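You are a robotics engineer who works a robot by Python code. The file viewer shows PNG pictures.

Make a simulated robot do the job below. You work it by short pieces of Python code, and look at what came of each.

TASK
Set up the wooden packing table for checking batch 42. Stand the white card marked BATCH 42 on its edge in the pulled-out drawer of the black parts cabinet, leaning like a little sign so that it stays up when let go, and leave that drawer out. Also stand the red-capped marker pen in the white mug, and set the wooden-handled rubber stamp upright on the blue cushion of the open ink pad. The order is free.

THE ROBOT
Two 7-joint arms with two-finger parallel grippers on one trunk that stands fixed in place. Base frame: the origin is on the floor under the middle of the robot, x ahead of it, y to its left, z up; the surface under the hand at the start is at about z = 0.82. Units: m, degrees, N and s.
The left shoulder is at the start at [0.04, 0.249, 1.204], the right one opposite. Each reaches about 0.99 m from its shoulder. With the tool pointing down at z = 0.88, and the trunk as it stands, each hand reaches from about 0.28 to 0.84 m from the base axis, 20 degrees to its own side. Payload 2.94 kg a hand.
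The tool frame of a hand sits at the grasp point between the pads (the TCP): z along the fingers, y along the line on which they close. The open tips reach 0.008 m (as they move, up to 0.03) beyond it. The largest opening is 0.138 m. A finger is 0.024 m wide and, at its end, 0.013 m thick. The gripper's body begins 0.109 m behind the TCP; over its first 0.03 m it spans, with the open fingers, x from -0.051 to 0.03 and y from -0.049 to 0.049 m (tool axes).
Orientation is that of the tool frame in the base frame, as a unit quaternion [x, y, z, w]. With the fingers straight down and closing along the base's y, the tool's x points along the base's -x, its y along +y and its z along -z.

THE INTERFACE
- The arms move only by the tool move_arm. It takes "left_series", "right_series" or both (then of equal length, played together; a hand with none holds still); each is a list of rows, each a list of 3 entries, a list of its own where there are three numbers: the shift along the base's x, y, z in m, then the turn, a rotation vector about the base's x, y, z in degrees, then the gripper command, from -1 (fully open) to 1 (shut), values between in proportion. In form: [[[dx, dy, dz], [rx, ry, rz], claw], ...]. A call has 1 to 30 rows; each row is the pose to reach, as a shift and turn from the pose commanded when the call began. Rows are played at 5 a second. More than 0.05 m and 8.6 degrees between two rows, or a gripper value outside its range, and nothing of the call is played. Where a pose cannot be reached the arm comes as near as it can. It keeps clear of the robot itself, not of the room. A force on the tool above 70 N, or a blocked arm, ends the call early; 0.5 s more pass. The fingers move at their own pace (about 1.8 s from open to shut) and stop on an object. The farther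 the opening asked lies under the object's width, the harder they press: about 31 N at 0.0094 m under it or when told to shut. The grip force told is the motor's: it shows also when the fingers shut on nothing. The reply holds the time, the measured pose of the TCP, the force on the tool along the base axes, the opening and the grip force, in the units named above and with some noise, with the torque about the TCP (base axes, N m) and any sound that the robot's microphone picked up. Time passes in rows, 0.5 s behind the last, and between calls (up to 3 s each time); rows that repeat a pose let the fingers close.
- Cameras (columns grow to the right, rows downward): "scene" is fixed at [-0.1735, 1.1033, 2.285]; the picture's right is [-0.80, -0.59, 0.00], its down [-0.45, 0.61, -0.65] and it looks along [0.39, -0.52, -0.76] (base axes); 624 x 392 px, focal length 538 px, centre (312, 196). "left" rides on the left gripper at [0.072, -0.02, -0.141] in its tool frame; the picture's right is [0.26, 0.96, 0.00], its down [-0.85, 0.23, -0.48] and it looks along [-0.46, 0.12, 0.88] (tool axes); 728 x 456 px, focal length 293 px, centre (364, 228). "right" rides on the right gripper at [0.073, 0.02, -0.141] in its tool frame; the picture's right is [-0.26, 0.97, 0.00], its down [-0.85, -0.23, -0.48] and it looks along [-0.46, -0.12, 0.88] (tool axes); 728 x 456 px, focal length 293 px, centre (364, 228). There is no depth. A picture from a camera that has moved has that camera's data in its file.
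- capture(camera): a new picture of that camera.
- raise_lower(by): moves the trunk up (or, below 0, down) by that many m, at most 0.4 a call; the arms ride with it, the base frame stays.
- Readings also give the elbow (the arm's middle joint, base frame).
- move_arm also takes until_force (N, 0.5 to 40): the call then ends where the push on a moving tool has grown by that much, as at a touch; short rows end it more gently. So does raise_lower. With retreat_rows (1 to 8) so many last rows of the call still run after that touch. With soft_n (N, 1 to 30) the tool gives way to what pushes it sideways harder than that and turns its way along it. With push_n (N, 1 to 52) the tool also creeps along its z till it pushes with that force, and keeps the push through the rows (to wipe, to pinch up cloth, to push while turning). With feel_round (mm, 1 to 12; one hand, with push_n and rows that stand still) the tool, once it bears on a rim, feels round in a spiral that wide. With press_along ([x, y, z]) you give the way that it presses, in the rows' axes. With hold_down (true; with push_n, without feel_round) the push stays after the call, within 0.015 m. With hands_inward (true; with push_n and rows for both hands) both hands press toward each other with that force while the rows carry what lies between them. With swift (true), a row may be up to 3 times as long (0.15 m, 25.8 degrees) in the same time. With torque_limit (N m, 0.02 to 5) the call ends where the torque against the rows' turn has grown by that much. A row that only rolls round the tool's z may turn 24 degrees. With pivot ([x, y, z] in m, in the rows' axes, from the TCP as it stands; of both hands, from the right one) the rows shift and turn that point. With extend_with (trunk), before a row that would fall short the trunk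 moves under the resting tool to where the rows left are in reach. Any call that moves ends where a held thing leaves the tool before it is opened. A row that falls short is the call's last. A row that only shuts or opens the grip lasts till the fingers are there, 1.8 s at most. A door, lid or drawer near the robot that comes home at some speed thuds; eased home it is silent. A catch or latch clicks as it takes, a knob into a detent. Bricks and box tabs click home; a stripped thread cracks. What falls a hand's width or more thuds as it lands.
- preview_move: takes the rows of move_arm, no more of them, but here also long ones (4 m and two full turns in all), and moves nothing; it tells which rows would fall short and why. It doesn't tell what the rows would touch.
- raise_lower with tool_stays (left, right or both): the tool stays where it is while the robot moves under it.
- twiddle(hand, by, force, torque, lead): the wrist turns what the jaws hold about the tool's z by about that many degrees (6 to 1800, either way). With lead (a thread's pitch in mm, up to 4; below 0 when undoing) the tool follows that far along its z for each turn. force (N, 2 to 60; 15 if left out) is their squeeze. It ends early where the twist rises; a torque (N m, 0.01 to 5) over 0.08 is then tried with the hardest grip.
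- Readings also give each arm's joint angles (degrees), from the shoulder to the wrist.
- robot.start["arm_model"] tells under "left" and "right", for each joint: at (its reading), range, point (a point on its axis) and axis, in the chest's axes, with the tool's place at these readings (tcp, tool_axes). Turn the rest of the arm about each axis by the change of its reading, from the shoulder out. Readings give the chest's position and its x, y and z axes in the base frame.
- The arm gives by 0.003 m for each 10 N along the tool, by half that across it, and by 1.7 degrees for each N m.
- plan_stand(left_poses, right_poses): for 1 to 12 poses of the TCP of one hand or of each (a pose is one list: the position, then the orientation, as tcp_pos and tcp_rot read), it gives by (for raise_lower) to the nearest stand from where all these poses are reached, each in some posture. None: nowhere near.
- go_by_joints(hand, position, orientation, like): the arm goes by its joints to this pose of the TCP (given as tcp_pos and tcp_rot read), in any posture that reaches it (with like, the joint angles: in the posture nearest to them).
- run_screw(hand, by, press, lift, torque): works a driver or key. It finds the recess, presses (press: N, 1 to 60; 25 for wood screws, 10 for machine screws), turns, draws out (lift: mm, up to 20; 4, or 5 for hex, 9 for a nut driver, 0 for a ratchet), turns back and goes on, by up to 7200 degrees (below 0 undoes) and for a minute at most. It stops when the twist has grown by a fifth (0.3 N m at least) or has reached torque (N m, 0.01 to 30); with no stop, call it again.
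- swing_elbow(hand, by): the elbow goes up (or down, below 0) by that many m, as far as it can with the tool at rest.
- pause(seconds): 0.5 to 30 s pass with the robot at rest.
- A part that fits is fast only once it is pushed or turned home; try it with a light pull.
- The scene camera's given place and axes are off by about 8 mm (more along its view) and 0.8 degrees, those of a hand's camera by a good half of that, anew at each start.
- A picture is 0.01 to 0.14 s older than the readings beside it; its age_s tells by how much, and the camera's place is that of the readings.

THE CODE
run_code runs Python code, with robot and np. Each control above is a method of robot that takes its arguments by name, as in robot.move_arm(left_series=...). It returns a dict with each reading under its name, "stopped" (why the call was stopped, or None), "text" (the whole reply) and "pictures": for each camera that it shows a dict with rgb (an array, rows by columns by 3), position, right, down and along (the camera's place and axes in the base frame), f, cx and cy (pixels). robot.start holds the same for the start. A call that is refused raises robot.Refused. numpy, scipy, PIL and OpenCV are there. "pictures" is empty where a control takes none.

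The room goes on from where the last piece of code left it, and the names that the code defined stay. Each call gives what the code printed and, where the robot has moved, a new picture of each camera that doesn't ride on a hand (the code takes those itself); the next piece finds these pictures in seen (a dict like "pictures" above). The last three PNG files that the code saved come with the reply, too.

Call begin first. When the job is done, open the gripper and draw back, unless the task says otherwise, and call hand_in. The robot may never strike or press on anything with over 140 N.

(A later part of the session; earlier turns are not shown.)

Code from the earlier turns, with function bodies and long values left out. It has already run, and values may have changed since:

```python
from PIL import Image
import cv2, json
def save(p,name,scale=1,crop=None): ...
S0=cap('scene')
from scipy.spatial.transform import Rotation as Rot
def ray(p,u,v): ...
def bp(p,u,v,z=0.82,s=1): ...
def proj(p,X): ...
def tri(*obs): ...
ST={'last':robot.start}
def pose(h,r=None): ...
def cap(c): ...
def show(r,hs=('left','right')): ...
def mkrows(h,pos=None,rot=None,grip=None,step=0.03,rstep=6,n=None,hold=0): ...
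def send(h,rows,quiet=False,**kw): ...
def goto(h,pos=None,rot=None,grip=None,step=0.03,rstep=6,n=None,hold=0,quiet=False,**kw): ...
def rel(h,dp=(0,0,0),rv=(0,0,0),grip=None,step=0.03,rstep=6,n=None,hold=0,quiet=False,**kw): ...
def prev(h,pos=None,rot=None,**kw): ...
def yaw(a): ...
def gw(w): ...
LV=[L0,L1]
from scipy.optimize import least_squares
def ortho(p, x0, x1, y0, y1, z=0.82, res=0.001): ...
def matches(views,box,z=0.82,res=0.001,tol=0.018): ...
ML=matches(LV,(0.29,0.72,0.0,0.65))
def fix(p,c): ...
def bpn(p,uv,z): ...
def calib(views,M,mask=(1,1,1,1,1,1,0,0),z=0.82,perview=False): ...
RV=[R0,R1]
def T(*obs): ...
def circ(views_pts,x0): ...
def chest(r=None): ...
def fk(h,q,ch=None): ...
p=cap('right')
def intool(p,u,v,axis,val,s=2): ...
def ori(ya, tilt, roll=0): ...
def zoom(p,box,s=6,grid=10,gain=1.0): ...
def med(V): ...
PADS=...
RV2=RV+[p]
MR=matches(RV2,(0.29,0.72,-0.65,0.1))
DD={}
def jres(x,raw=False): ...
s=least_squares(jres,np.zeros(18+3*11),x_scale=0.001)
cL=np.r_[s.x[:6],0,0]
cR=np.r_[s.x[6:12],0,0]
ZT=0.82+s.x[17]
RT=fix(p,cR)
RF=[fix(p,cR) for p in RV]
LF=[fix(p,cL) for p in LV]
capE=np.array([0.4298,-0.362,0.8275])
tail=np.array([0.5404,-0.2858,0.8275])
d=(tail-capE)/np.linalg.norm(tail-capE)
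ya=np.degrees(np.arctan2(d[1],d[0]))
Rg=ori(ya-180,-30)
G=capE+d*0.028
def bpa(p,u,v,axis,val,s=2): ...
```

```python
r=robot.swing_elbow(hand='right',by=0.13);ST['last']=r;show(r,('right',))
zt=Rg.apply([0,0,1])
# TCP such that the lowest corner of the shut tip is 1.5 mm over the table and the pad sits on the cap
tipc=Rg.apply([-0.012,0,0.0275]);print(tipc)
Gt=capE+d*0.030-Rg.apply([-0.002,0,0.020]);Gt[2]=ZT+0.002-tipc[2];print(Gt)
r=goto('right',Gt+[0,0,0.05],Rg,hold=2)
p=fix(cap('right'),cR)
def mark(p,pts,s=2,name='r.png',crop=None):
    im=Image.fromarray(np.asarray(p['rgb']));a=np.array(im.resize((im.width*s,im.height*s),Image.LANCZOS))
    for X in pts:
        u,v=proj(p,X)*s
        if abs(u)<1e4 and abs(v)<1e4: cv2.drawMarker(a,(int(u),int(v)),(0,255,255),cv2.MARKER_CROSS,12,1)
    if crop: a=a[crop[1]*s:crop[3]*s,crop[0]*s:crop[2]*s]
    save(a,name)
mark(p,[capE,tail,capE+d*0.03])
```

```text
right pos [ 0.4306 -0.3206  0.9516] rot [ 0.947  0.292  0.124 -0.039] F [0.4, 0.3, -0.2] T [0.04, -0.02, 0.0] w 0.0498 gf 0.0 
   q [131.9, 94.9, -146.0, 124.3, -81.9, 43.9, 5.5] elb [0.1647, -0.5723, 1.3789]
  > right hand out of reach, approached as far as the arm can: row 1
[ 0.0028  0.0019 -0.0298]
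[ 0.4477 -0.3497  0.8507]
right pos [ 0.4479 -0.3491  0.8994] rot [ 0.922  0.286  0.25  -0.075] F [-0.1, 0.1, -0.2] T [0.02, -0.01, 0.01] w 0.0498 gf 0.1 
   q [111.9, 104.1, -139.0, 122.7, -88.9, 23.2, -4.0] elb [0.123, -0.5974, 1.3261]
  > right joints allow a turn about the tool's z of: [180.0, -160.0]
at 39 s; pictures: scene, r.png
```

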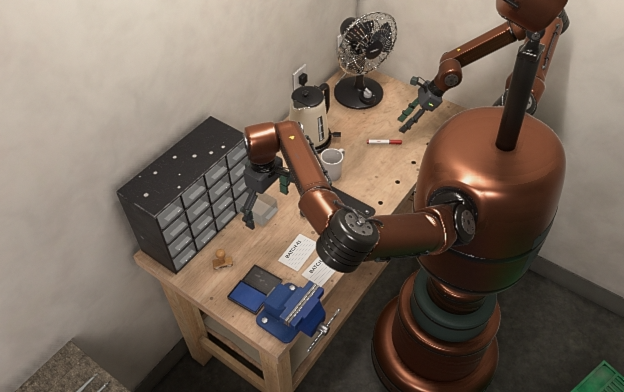

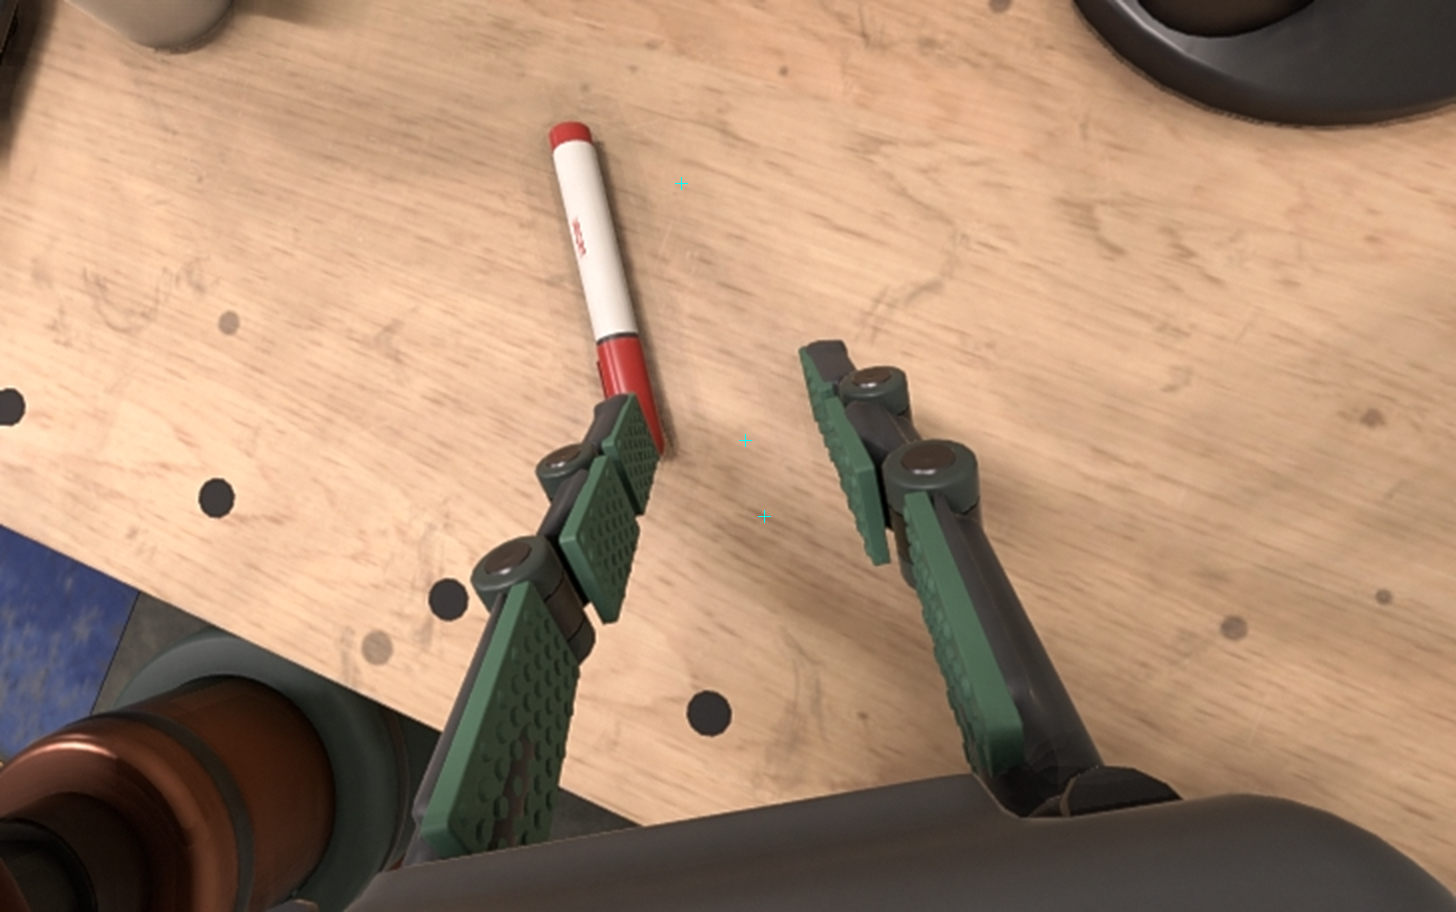

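```python
print(r['text'])
r=robot.pause(seconds=1.5);ST['last']=r
p2=fix(cap('right'),cR)
print(bp(p,570,130,0.8275,2),bp(p,616,340,0.8275,2))
S1=cap('scene')
save(np.hstack([zoom(S0,(280,10,460,210),4,0),zoom(S1,(280,10,460,210),4,0)]),'z.png')
o=[ortho(q,0.3,0.7,-0.5,-0.1,z=0.8275,res=0.0008) for q in (RF[3],p,p2)]
save(np.hstack(o),'o.png')
```

```text
time: 38.3
left_tcp_pos: [0.4819, 0.4196, 1.1309]
left_tcp_rot: [-0.002, 1.0, 0.001, 0.001]
left_wrist_force: [0.0, -0.1, 0.1]
left_mean force: [0.26, -0.29, 0.2]
left_wrist_torque: [-0.01, 0.0, -0.02]
left_grip_width: 0.1378
left_grasp_force: 0.0
left_joint angles: [-37.9, 125.2, 55.2, 110.4, 120.4, -86.0, 36.8]
left_elbow: [0.1474, 0.5489, 1.3943]
right_tcp_pos: [0.4479, -0.3491, 0.8994]
right_tcp_rot: [0.922, 0.286, 0.25, -0.075]
right_wrist_force: [-0.1, 0.1, -0.2]
right_mean force: [0.35, -0.27, -0.19]
right_wrist_torque: [0.02, -0.01, 0.01]
right_grip_width: 0.0498
right_grasp_force: 0.1
right_joint angles: [111.9, 104.1, -139.0, 122.7, -88.9, 23.2, -4.0]
right_elbow: [0.123, -0.5974, 1.3261]
right joints allow a turn about the tool's z of: [180.0, -160.0]
trunk travel left (down, up): [-0.37, 0.364]
chest position: [0.0264, -0.0003, 1.2002]
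chest axes: [[0.9974, 0.0, -0.072], [0.0, 1.0, -0.0004], [0.072, 0.0004, 0.9974]]
[ 0.5472 -0.2343  0.8275] [ 0.4739 -0.2824  0.8275]
at 40 s; pictures: scene, z.png, o.png
```

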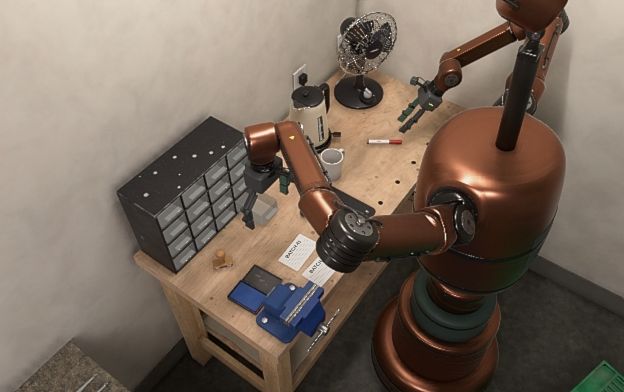

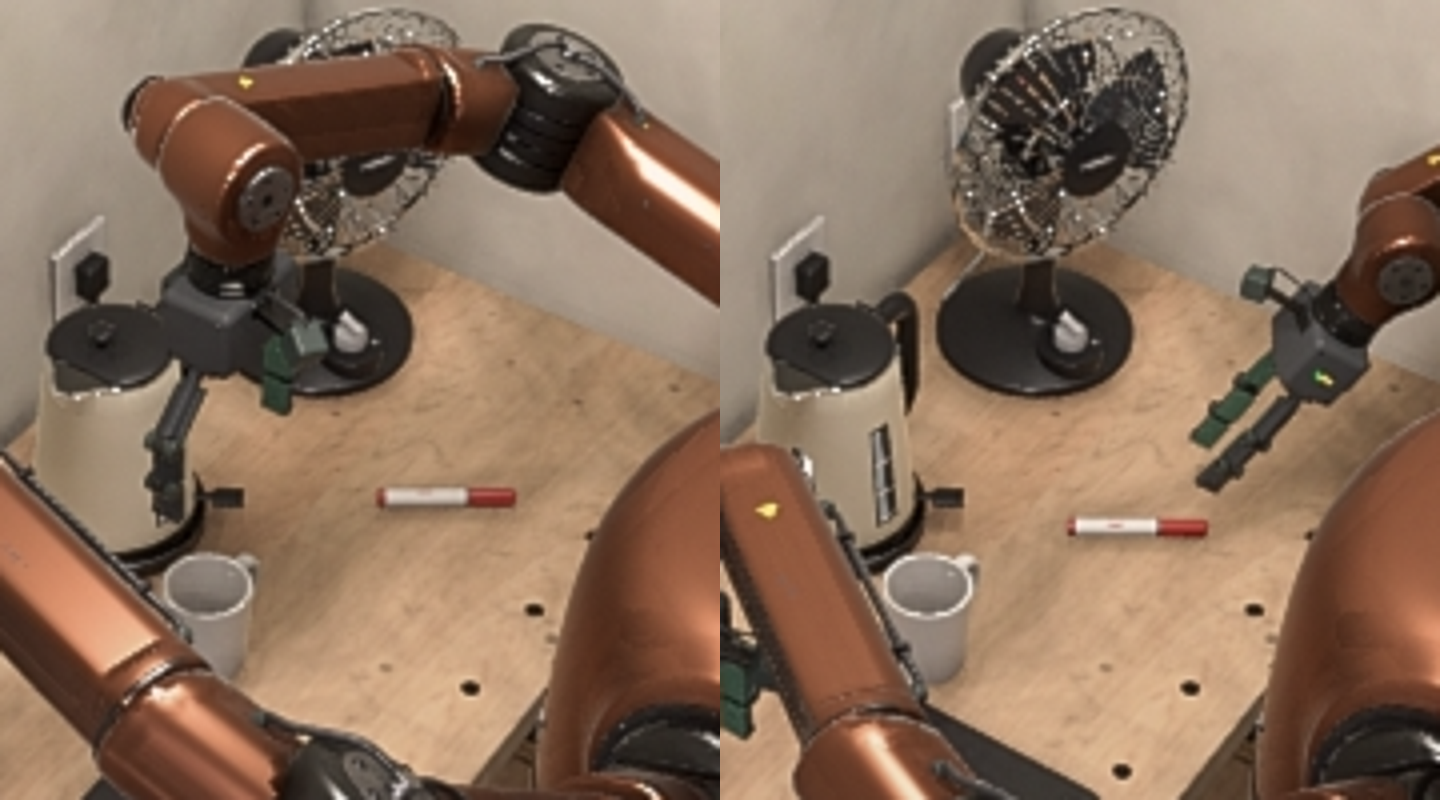

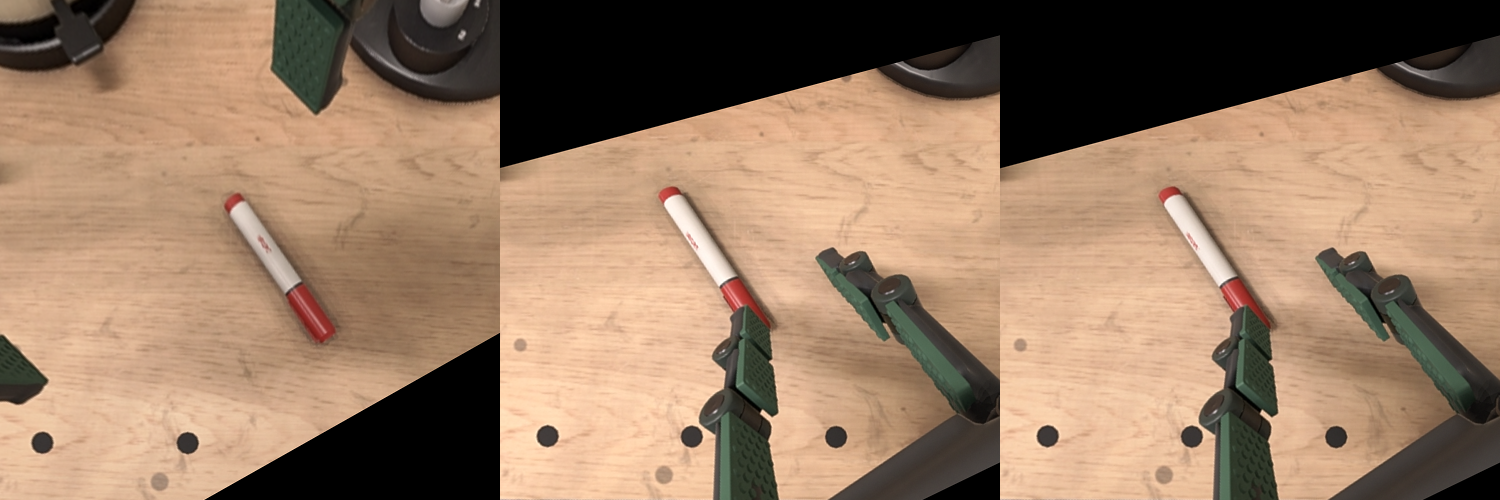

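```python
tail=bp(p,570,130,0.8275,2);ring=bp(p,616,340,0.8275,2)
d=(tail-ring)/np.linalg.norm(tail-ring);ya=np.degrees(np.arctan2(d[1],d[0]));capE=tail-d*0.135;print(ya,capE)
Rg=ori(ya-180,-30)
Gt=capE+d*0.030-Rg.apply([-0.002,0,0.020]);Gt[2]=ZT+0.002-tipc[2];print(Gt)
r=goto('right',Gt+[0,0,0.025],Rg,step=0.015,hold=2)
p=fix(cap('right'),cR);mark(p,[capE,tail,capE+d*0.03])
```

```text
33.297005818434336 [ 0.4343 -0.3084  0.8275]
[ 0.4525 -0.2965  0.8507]
right pos [ 0.4528 -0.2946  0.8759] rot [ 0.925  0.279  0.245 -0.076] F [-0.3, 0.5, 0.6] T [-0.01, -0.01, 0.02] w 0.0498 gf 0.0 
   q [99.6, 94.2, -123.2, 126.5, -109.6, 25.8, 26.6] elb [0.1882, -0.584, 1.3194]
  > right joints allow a turn about the tool's z of: [150.0, -210.0]
at 41 s; pictures: scene, r.png
```

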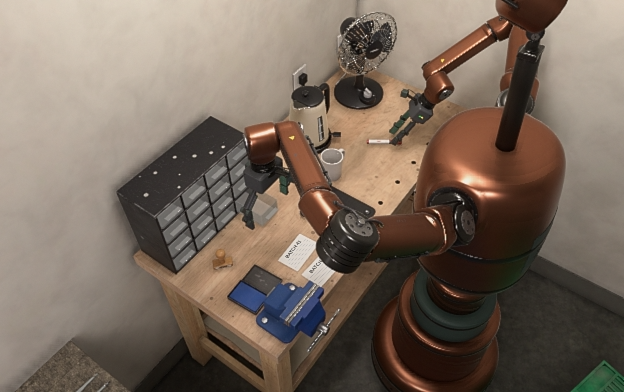

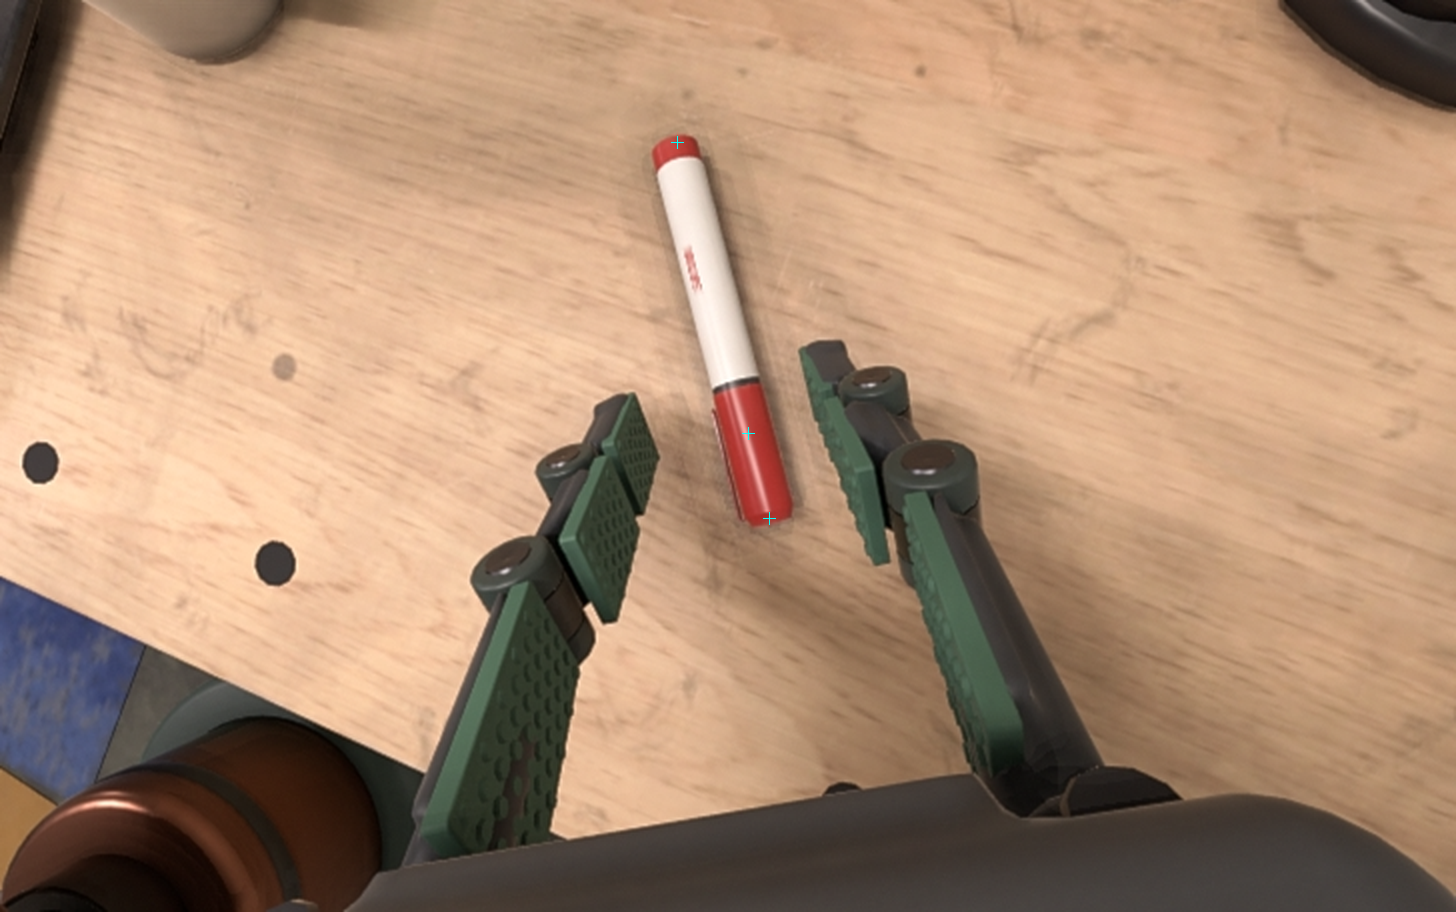

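```python
r=rel('right',grip=gw(0.036),n=3,quiet=True)
r=goto('right',Gt+[0,0,0.0],Rg,step=0.003,until_force=3)
r=rel('right',grip=gw(0.008),n=6)
p=fix(cap('right'),cR);mark(p,[capE,tail,capE+d*0.03],name='r0.png')
r=rel('right',[0,0,0.04],step=0.01,hold=2)
p=fix(cap('right'),cR);mark(p,[],name='r.png')
```

```text
right pos [ 0.4521 -0.2964  0.8518] rot [ 0.926  0.276  0.247 -0.072] F [-0.3, -0.1, 0.5] T [0.04, 0.02, 0.01] w 0.036 gf 0.1 
   q [94.9, 91.9, -121.1, 125.7, -117.2, 24.6, 33.5] elb [0.2045, -0.5835, 1.3052]
STOPPED stopped in row 10 (right hand): the force on the tool changed by as much as was asked; the commanded pose now lies on the row's line, as far along as the tool got
  > right joints allow a turn about the tool's z of: [150.0, -230.0]
  > stopped in row 10 (right hand): the force on the tool changed by as much as was asked; the commanded pose now lies on the row's line, as far along as the tool got
right pos [ 0.4524 -0.2964  0.8515] rot [ 0.926  0.276  0.247 -0.072] F [0.2, 0.1, 0.0] T [0.02, 0.02, -0.01] w 0.0203 gf 31.1 
   q [94.9, 91.8, -121.1, 125.7, -117.3, 24.6, 33.5] elb [0.2045, -0.5835, 1.3052]
  > right joints allow a turn about the tool's z of: [150.0, -230.0]
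right pos [ 0.4519 -0.2938  0.89  ] rot [ 0.926  0.276  0.248 -0.072] F [0.5, 0.0, 0.0] T [0.03, 0.0, 0.01] w 0.0203 gf 30.7 
   q [99.6, 96.0, -120.9, 127.5, -107.6, 27.9, 24.9] elb [0.1801, -0.5858, 1.3215]
  > right joints allow a turn about the tool's z of: [150.0, -210.0]
at 48 s; pictures: scene, r0.png, r.png
```

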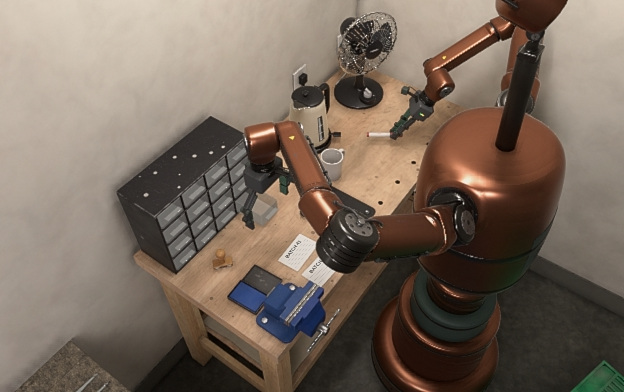

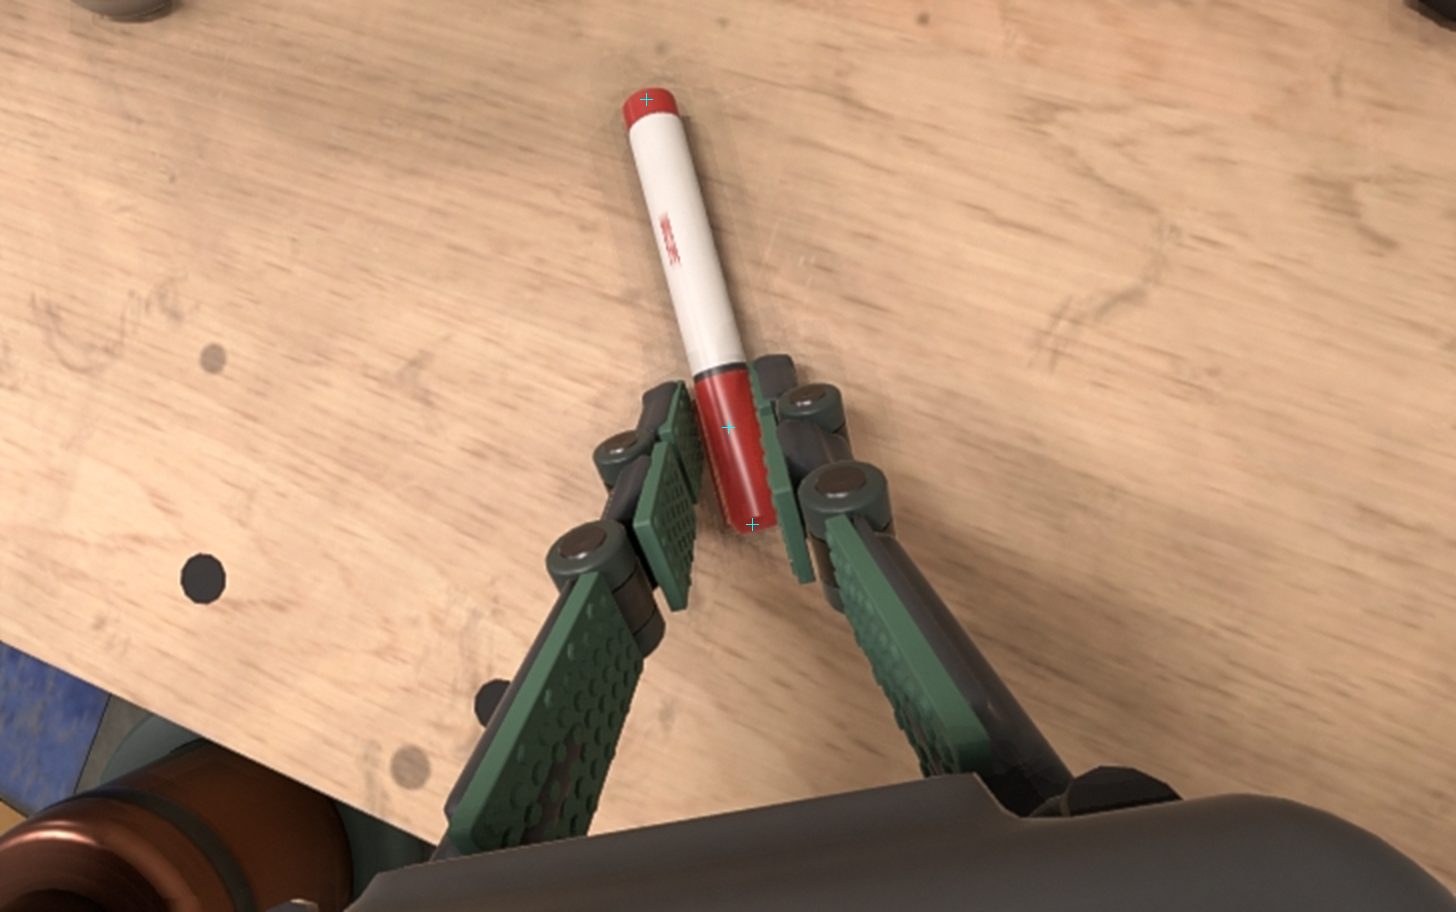

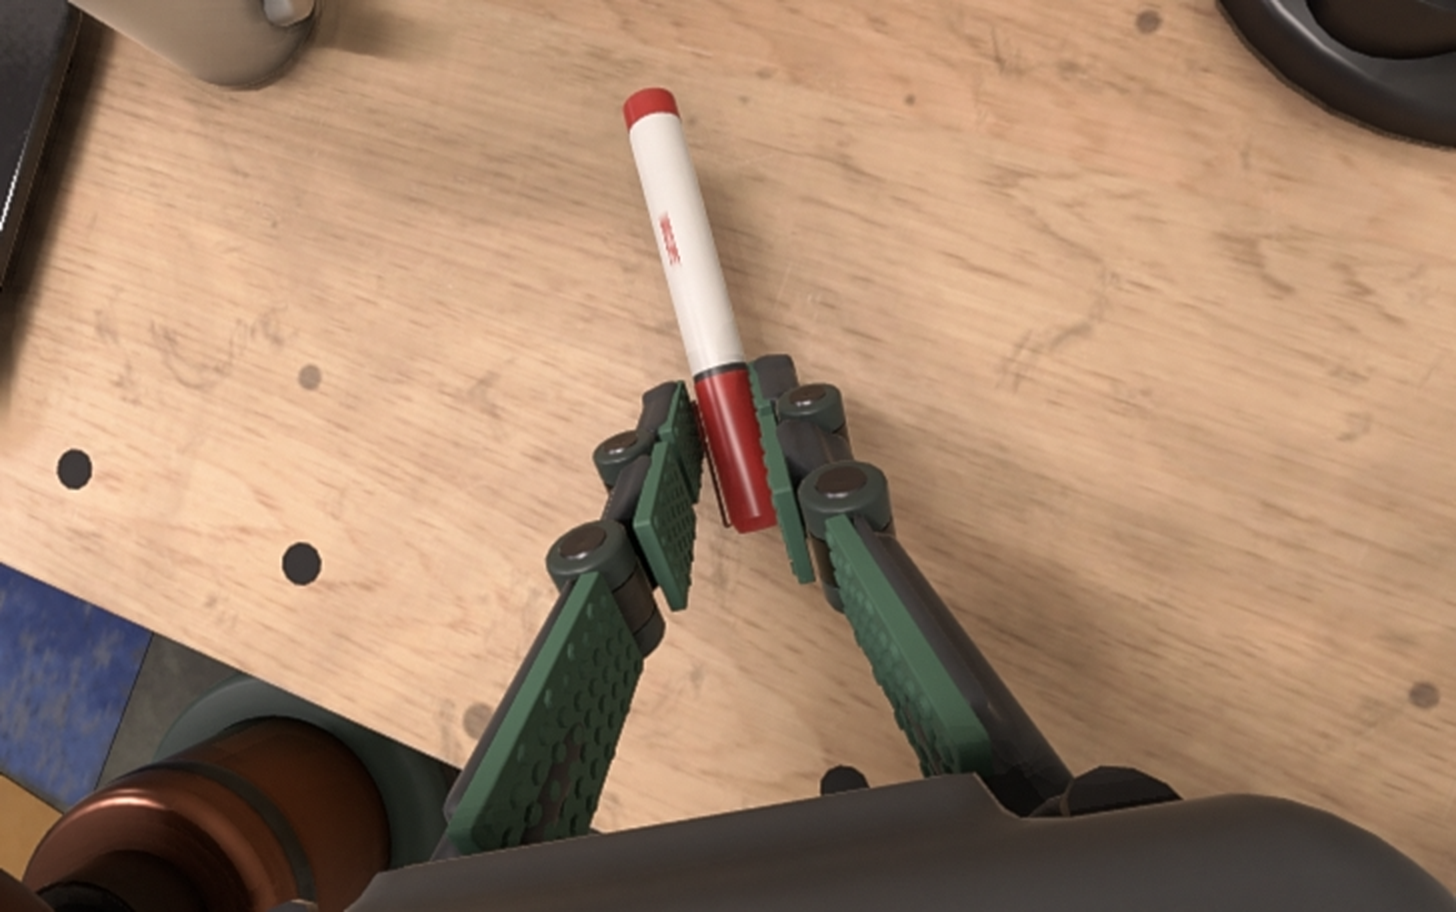

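```python
Rq=Rot.from_quat([0.926,0.276,0.247,-0.072]);tq=np.array([0.4524,-0.2964,0.8515])
tailT=Rq.inv().apply(tail-tq);capT=Rq.inv().apply(capE-tq);print(tailT,capT)
r=goto('right',[0.47,-0.20,1.03],ori(-120,0))
prev('right',[0.47,-0.16,1.06],ori(0,0))
r=goto('right',[0.47,-0.16,1.06],ori(0,0))
Rp=ori(25,45)
MUG=np.array([0.5624,-0.0214,0.9122])
print(Rp.apply(tailT),Rp.apply(capT))
prev('right',[0.50,-0.08,1.06],Rp)
```

```text
[ 0.0864 -0.0002  0.0772] [-0.0308  0.0001  0.01  ]
right pos [ 0.47   -0.2055  1.0302] rot [ 0.866  0.5    0.001 -0.002] F [0.8, 0.7, -0.6] T [-0.03, 0.03, 0.01] w 0.0199 gf 30.8 
   q [118.3, 72.4, -112.5, 111.7, -67.3, 69.3, -8.2] elb [0.294, -0.4861, 1.3977]
  > right joints allow a turn about the tool's z of: [190.0, -170.0]
every row is in reach
right pos [ 0.471  -0.1572  1.062 ] rot [ 0.002  1.     0.001 -0.002] F [-0.4, 0.3, 0.3] T [-0.01, -0.02, 0.0] w 0.0199 gf 31.2 
   q [112.2, 67.6, -96.9, 109.0, -67.8, 78.2, -121.1] elb [0.3291, -0.4677, 1.3774]
  > right joints allow a turn about the tool's z of: [310.0, -50.0]
[-0.0058 -0.003  -0.1156] [0.0261 0.0123 0.0147]
every row is in reach
at 55 s; pictures: scene
```

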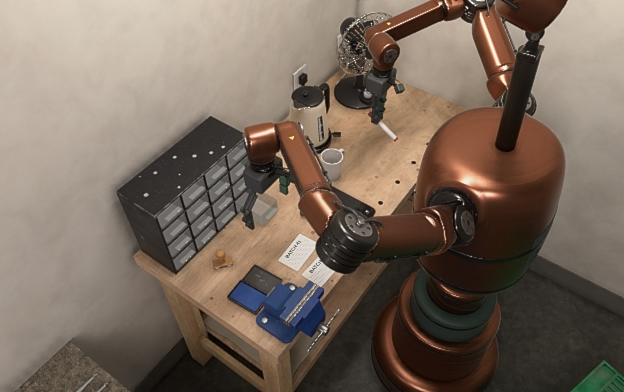

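```python
Rp=ori(30,45);f=np.array([np.cos(np.radians(30)),np.sin(np.radians(30)),0])
r=goto('right',[0.50,-0.08,1.07],Rp)
tgt=MUG-f*0.010;tgt[2]=0.94
r=goto('right',tgt-Rp.apply(tailT),Rp,hold=2)
p=fix(cap('right'),cR);t,R=p['tcp']
mark(p,[MUG+0.0395*np.array([np.cos(a),np.sin(a),0]) for a in np.arange(0,6.28,0.4)]+[t+R.apply(tailT)])
```

```text
right pos [ 0.5001 -0.0799  1.0683] rot [-0.238  0.891  0.102  0.373] F [-0.6, -0.1, -0.3] T [-0.01, -0.01, -0.02] w 0.0199 gf 31.0 
   q [110.0, 72.8, -91.5, 134.8, -116.8, 51.4, -108.4] elb [0.3069, -0.4947, 1.3733]
  > right joints allow a turn about the tool's z of: [330.0, -140.0]
right pos [ 0.5611 -0.0226  1.0551] rot [-0.24   0.892  0.097  0.37 ] F [1.3, 0.3, 0.0] T [0.06, 0.01, 0.01] w 0.0199 gf 31.1 
   q [109.5, 60.2, -92.1, 121.4, -116.7, 50.9, -109.4] elb [0.3578, -0.4328, 1.3647]
  > right joints allow a turn about the tool's z of: [350.0, -150.0]
at 58 s; pictures: scene, r.png
```

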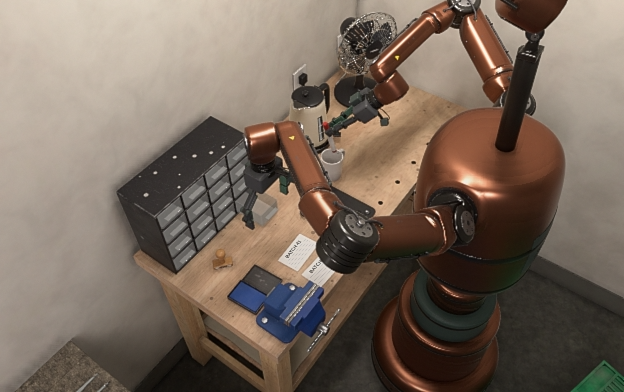

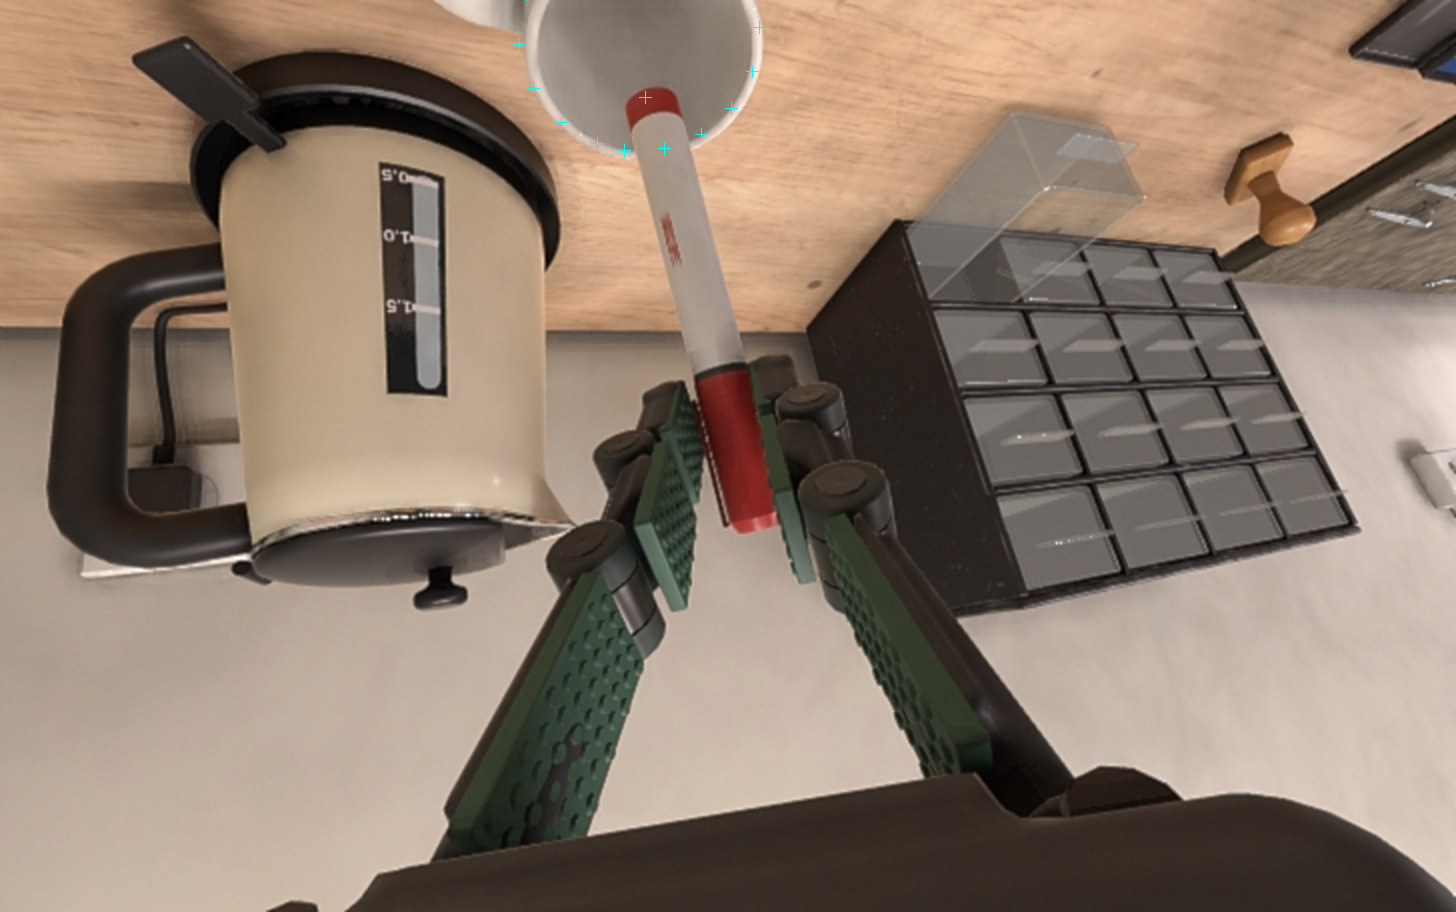

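```python
PRm=p
tgt=MUG-f*0.016;tgt[2]=0.85
r=goto('right',tgt-Rp.apply(tailT),Rp,step=0.012,hold=2)
r=rel('right',[0,0,-0.026],step=0.002,until_force=2.5)
p=fix(cap('right'),cR);t,R=p['tcp'];print(t+R.apply(tailT))
mark(p,[MUG+0.0395*np.array([np.cos(a),np.sin(a),0]) for a in np.arange(0,6.28,0.4)])
```

```text
right pos [ 0.5505 -0.0243  0.9666] rot [-0.237  0.893  0.099  0.369] F [-0.4, -0.3, -0.4] T [-0.02, -0.01, -0.02] w 0.0199 gf 31.0 
   q [100.5, 55.7, -94.5, 124.1, -133.0, 52.0, -98.8] elb [0.3848, -0.4207, 1.3126]
  > right joints allow a turn about the tool's z of: [360.0, -140.0]
right pos [ 0.5536 -0.0261  0.9407] rot [-0.239  0.893  0.1    0.368] F [-0.3, 0.8, 0.8] T [-0.05, 0.03, -0.01] w 0.0199 gf 31.0 
   q [97.5, 54.6, -95.1, 123.2, -136.7, 51.9, -97.9] elb [0.3889, -0.4223, 1.2933]
STOPPED stopped in row 13 (right hand): the force on the tool changed by as much as was asked; the commanded pose now lies on the row's line, as far along as the tool got
  > right joints allow a turn about the tool's z of: [360.0, -140.0]
  > stopped in row 13 (right hand): the force on the tool changed by as much as was asked; the commanded pose now lies on the row's line, as far along as the tool got
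[ 0.5476 -0.0295  0.8251]
at 64 s; pictures: scene, r.png
```

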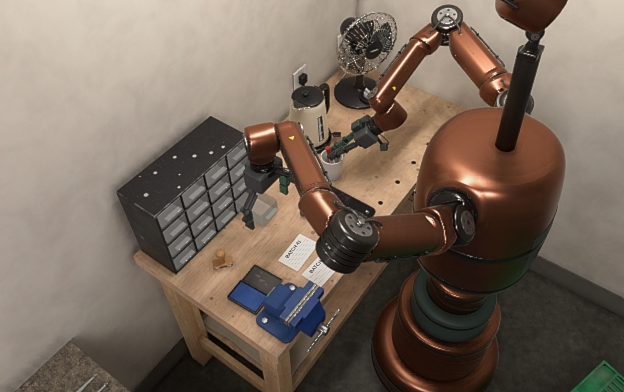

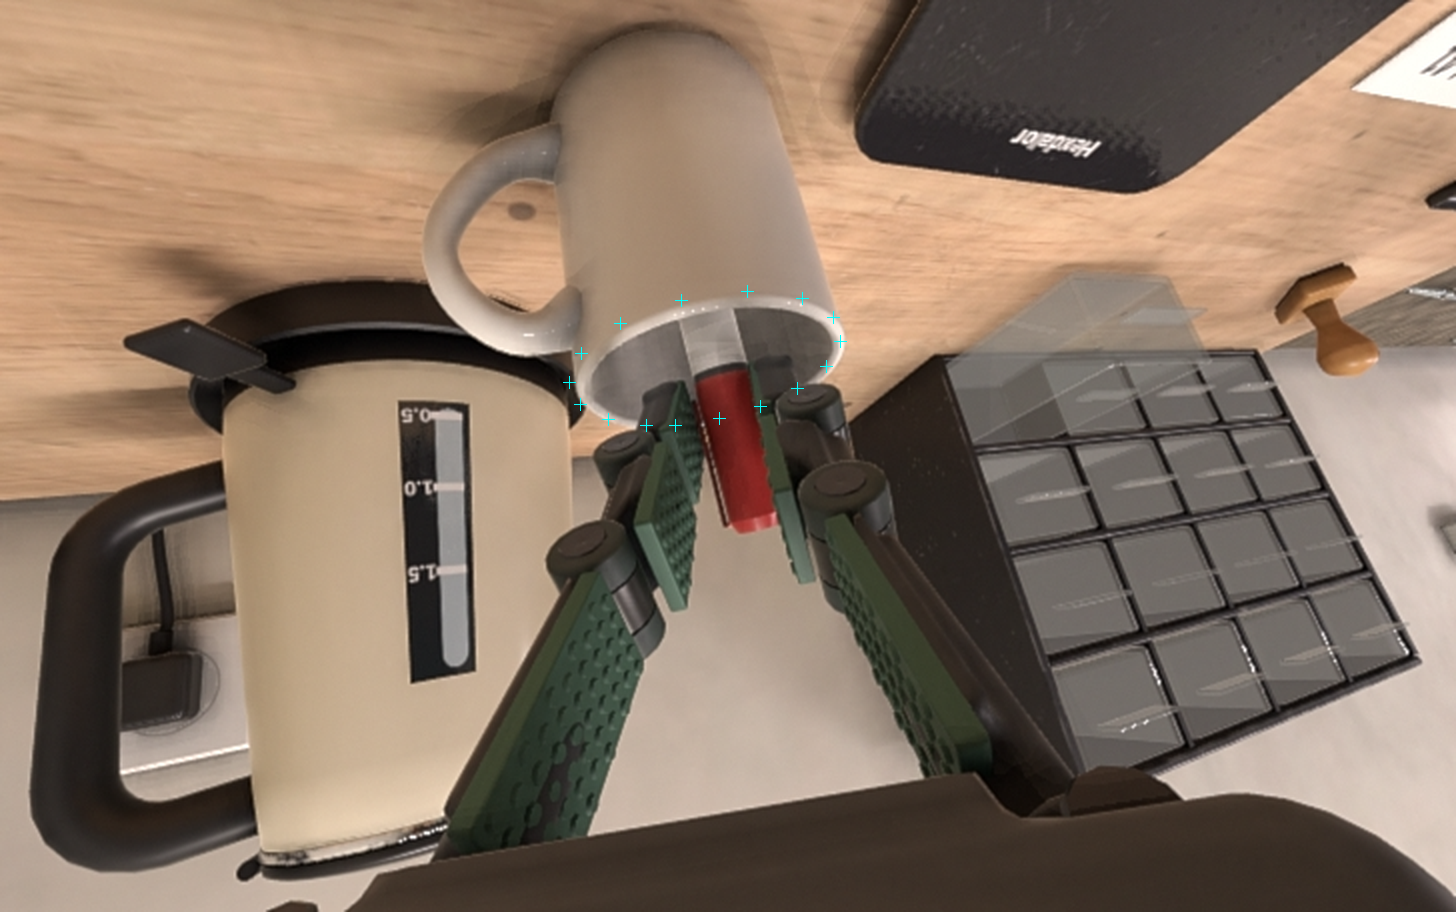

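```python
PRm2=p
r=rel('right',grip=gw(0.032),n=6)
r=rel('right',Rp.apply([0,0,-0.03])+[0,0,0.01],step=0.008,quiet=True)
r=rel('right',Rp.apply([0,0,-0.06])+[0,0,0.02],step=0.02,grip=gw(0.06),hold=3)
p=fix(cap('right'),cR);PRm3=p;mark(p,[])
```

```text
right pos [ 0.5531 -0.0266  0.9404] rot [-0.239  0.893  0.1    0.368] F [-0.2, -0.6, -0.1] T [0.02, -0.01, 0.04] w 0.0319 gf 0.1 
   q [97.5, 54.6, -95.1, 123.3, -136.7, 51.9, -97.9] elb [0.3902, -0.4211, 1.294]
  > right joints allow a turn about the tool's z of: [360.0, -140.0]
right pos [ 0.4979 -0.0604  1.0362] rot [-0.239  0.893  0.1    0.368] F [-0.8, -0.6, 0.7] T [0.02, 0.02, 0.01] w 0.0599 gf 0.0 
   q [108.6, 66.8, -92.4, 134.9, -122.4, 53.8, -101.6] elb [0.3325, -0.468, 1.3596]
  > right joints allow a turn about the tool's z of: [330.0, -140.0]
at 69 s; pictures: scene, r.png
```

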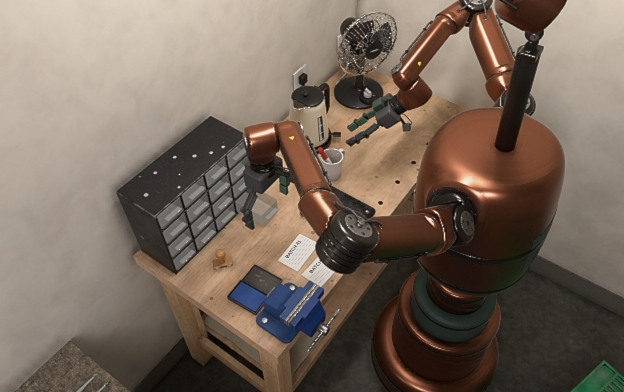

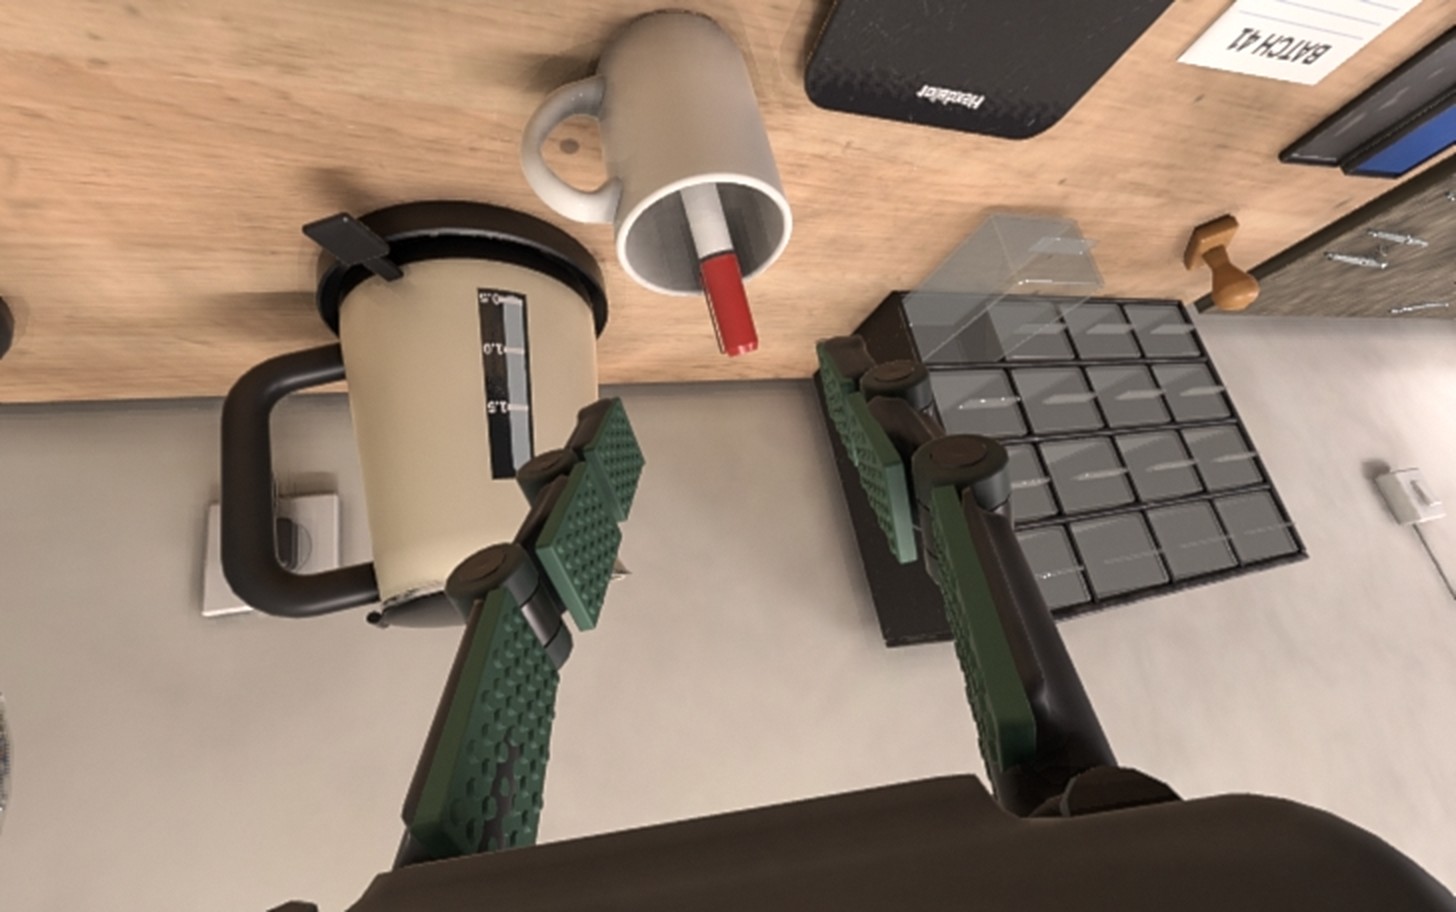

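```python
r=goto('right',[0.45,-0.17,1.10],ori(10,15),quiet=True)
print('knob',T((LF[0],660,404),(LF[1],887,530),(LF[2],923,660),(LF[3],781,663),(LF[4],1038,396),(PRm,1287,223),(PRm2,1349,353),(PRm3,1236,291)))
print('pad',T((LF[0],776,315),(LF[1],1017,427),(LF[4],1145,159)),T((LF[0],803,197),(LF[1],1078,299),(LF[2],1143,414)),T((LF[0],708,299),(LF[1],938,408),(LF[4],1011,213)))
print('vise top',T((LF[1],1092,12),(LF[2],1215,155),(LF[3],1388,333)),T((LF[1],1222,153),(LF[2],1340,305),(LF[3],1230,520)))
r=goto('left',[0.56,0.50,1.02],yaw(20),grip=gw(0.07),hold=3)
p=fix(cap('left'),cL);LS1=p;mark(p,[],name='l.png')
```

```text
knob (array([0.6244, 0.5037, 0.881 ]), [0.0009, 0.0016, 0.0014, 0.0009, 0.0026, 0.002, 0.0003, 0.0004])
pad (array([0.5277, 0.589 , 0.8341]), [0.0006, 0.0011, 0.0006]) (array([0.4225, 0.5794, 0.8371]), [0.0023, 0.0023, 0.0008]) (array([0.5331, 0.5238, 0.8233]), [0.0006, 0.0015, 0.001])
vise top (array([0.2997, 0.4498, 0.943 ]), [0.0022, 0.0022, 0.0014]) (array([0.3294, 0.6108, 0.8573]), [0.0162, 0.0122, 0.0148])
left pos [0.5596 0.5011 1.0169] rot [-0.172  0.985  0.     0.001] F [0.9, 0.6, -0.9] T [-0.02, 0.01, 0.0] w 0.069 gf 0.1 
   q [-54.7, 135.8, 47.5, 91.7, 121.0, -69.1, 39.0] elb [0.2181, 0.522, 1.3781]
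  > left joints allow a turn about the tool's z of: [210.0, -140.0]
at 72 s; pictures: scene, l.png
```

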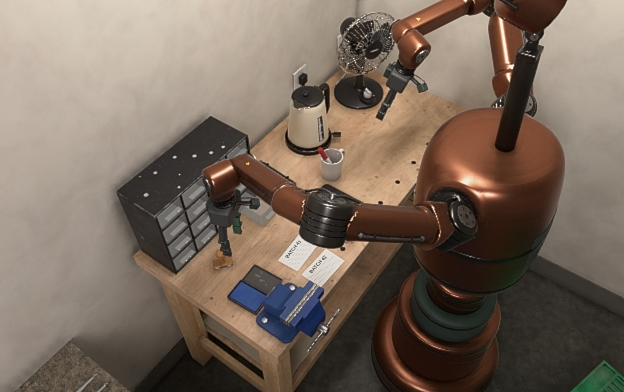

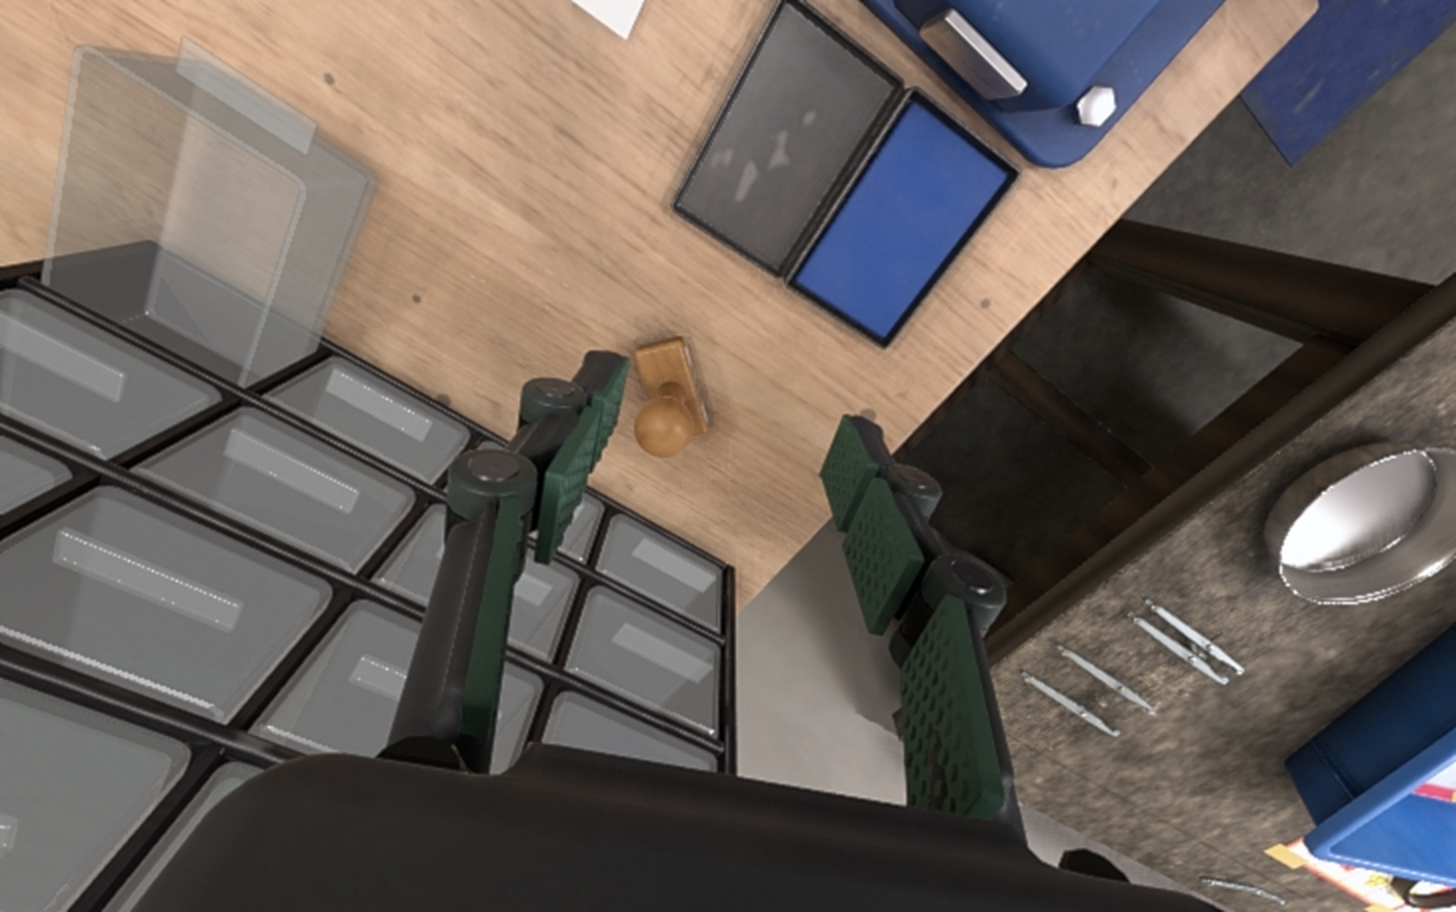

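```python
K,e=T((LS1,662,427),(LF[2],923,660),(LF[3],781,663),(LF[4],1038,396),(PRm2,1349,353));print(K,e)
cush=[bp(LS1,*q,0.831,2) for q in[(916,99),(1008,174),(883,337),(796,281)]];print(cush,np.mean(cush,0))
print([bp(LS1,*q,0.836,2) for q in[(636,350),(682,339),(706,430)]])
r=goto('left',[K[0]-0.003,K[1],0.95],yaw(25),step=0.02,hold=3)
p=fix(cap('left'),cL);LS2=p;mark(p,[K]+cush,name='l.png')
```

```text
[0.6242 0.5038 0.8809] [0.0004, 0.0015, 0.0011, 0.0023, 0.0001]
[array([0.4292, 0.5185, 0.831 ]), array([0.426 , 0.5793, 0.831 ]), array([0.5254, 0.5855, 0.831 ]), array([0.5296, 0.5249, 0.831 ])] [0.4776 0.552  0.831 ]
[array([0.6127, 0.473 , 0.836 ]), array([0.592, 0.491, 0.836]), array([0.6318, 0.5347, 0.836 ])]
left pos [0.6126 0.5021 0.9585] rot [-0.214  0.977  0.001 -0.002] F [0.0, -0.2, -0.1] T [0.0, 0.01, -0.02] w 0.069 gf 0.0 
   q [-66.7, 146.5, 49.5, 77.4, 126.4, -63.8, 37.6] elb [0.283, 0.4849, 1.352]
  > left hand out of reach, approached as far as the arm can: row 5 (row 5: joint 1, 2 at its end (1 is at the shoulder); short by 0.011 m and 1.0 degrees)
  > left joints allow a turn about the tool's z of: [210.0, -130.0]
at 74 s; pictures: scene, l.png
```

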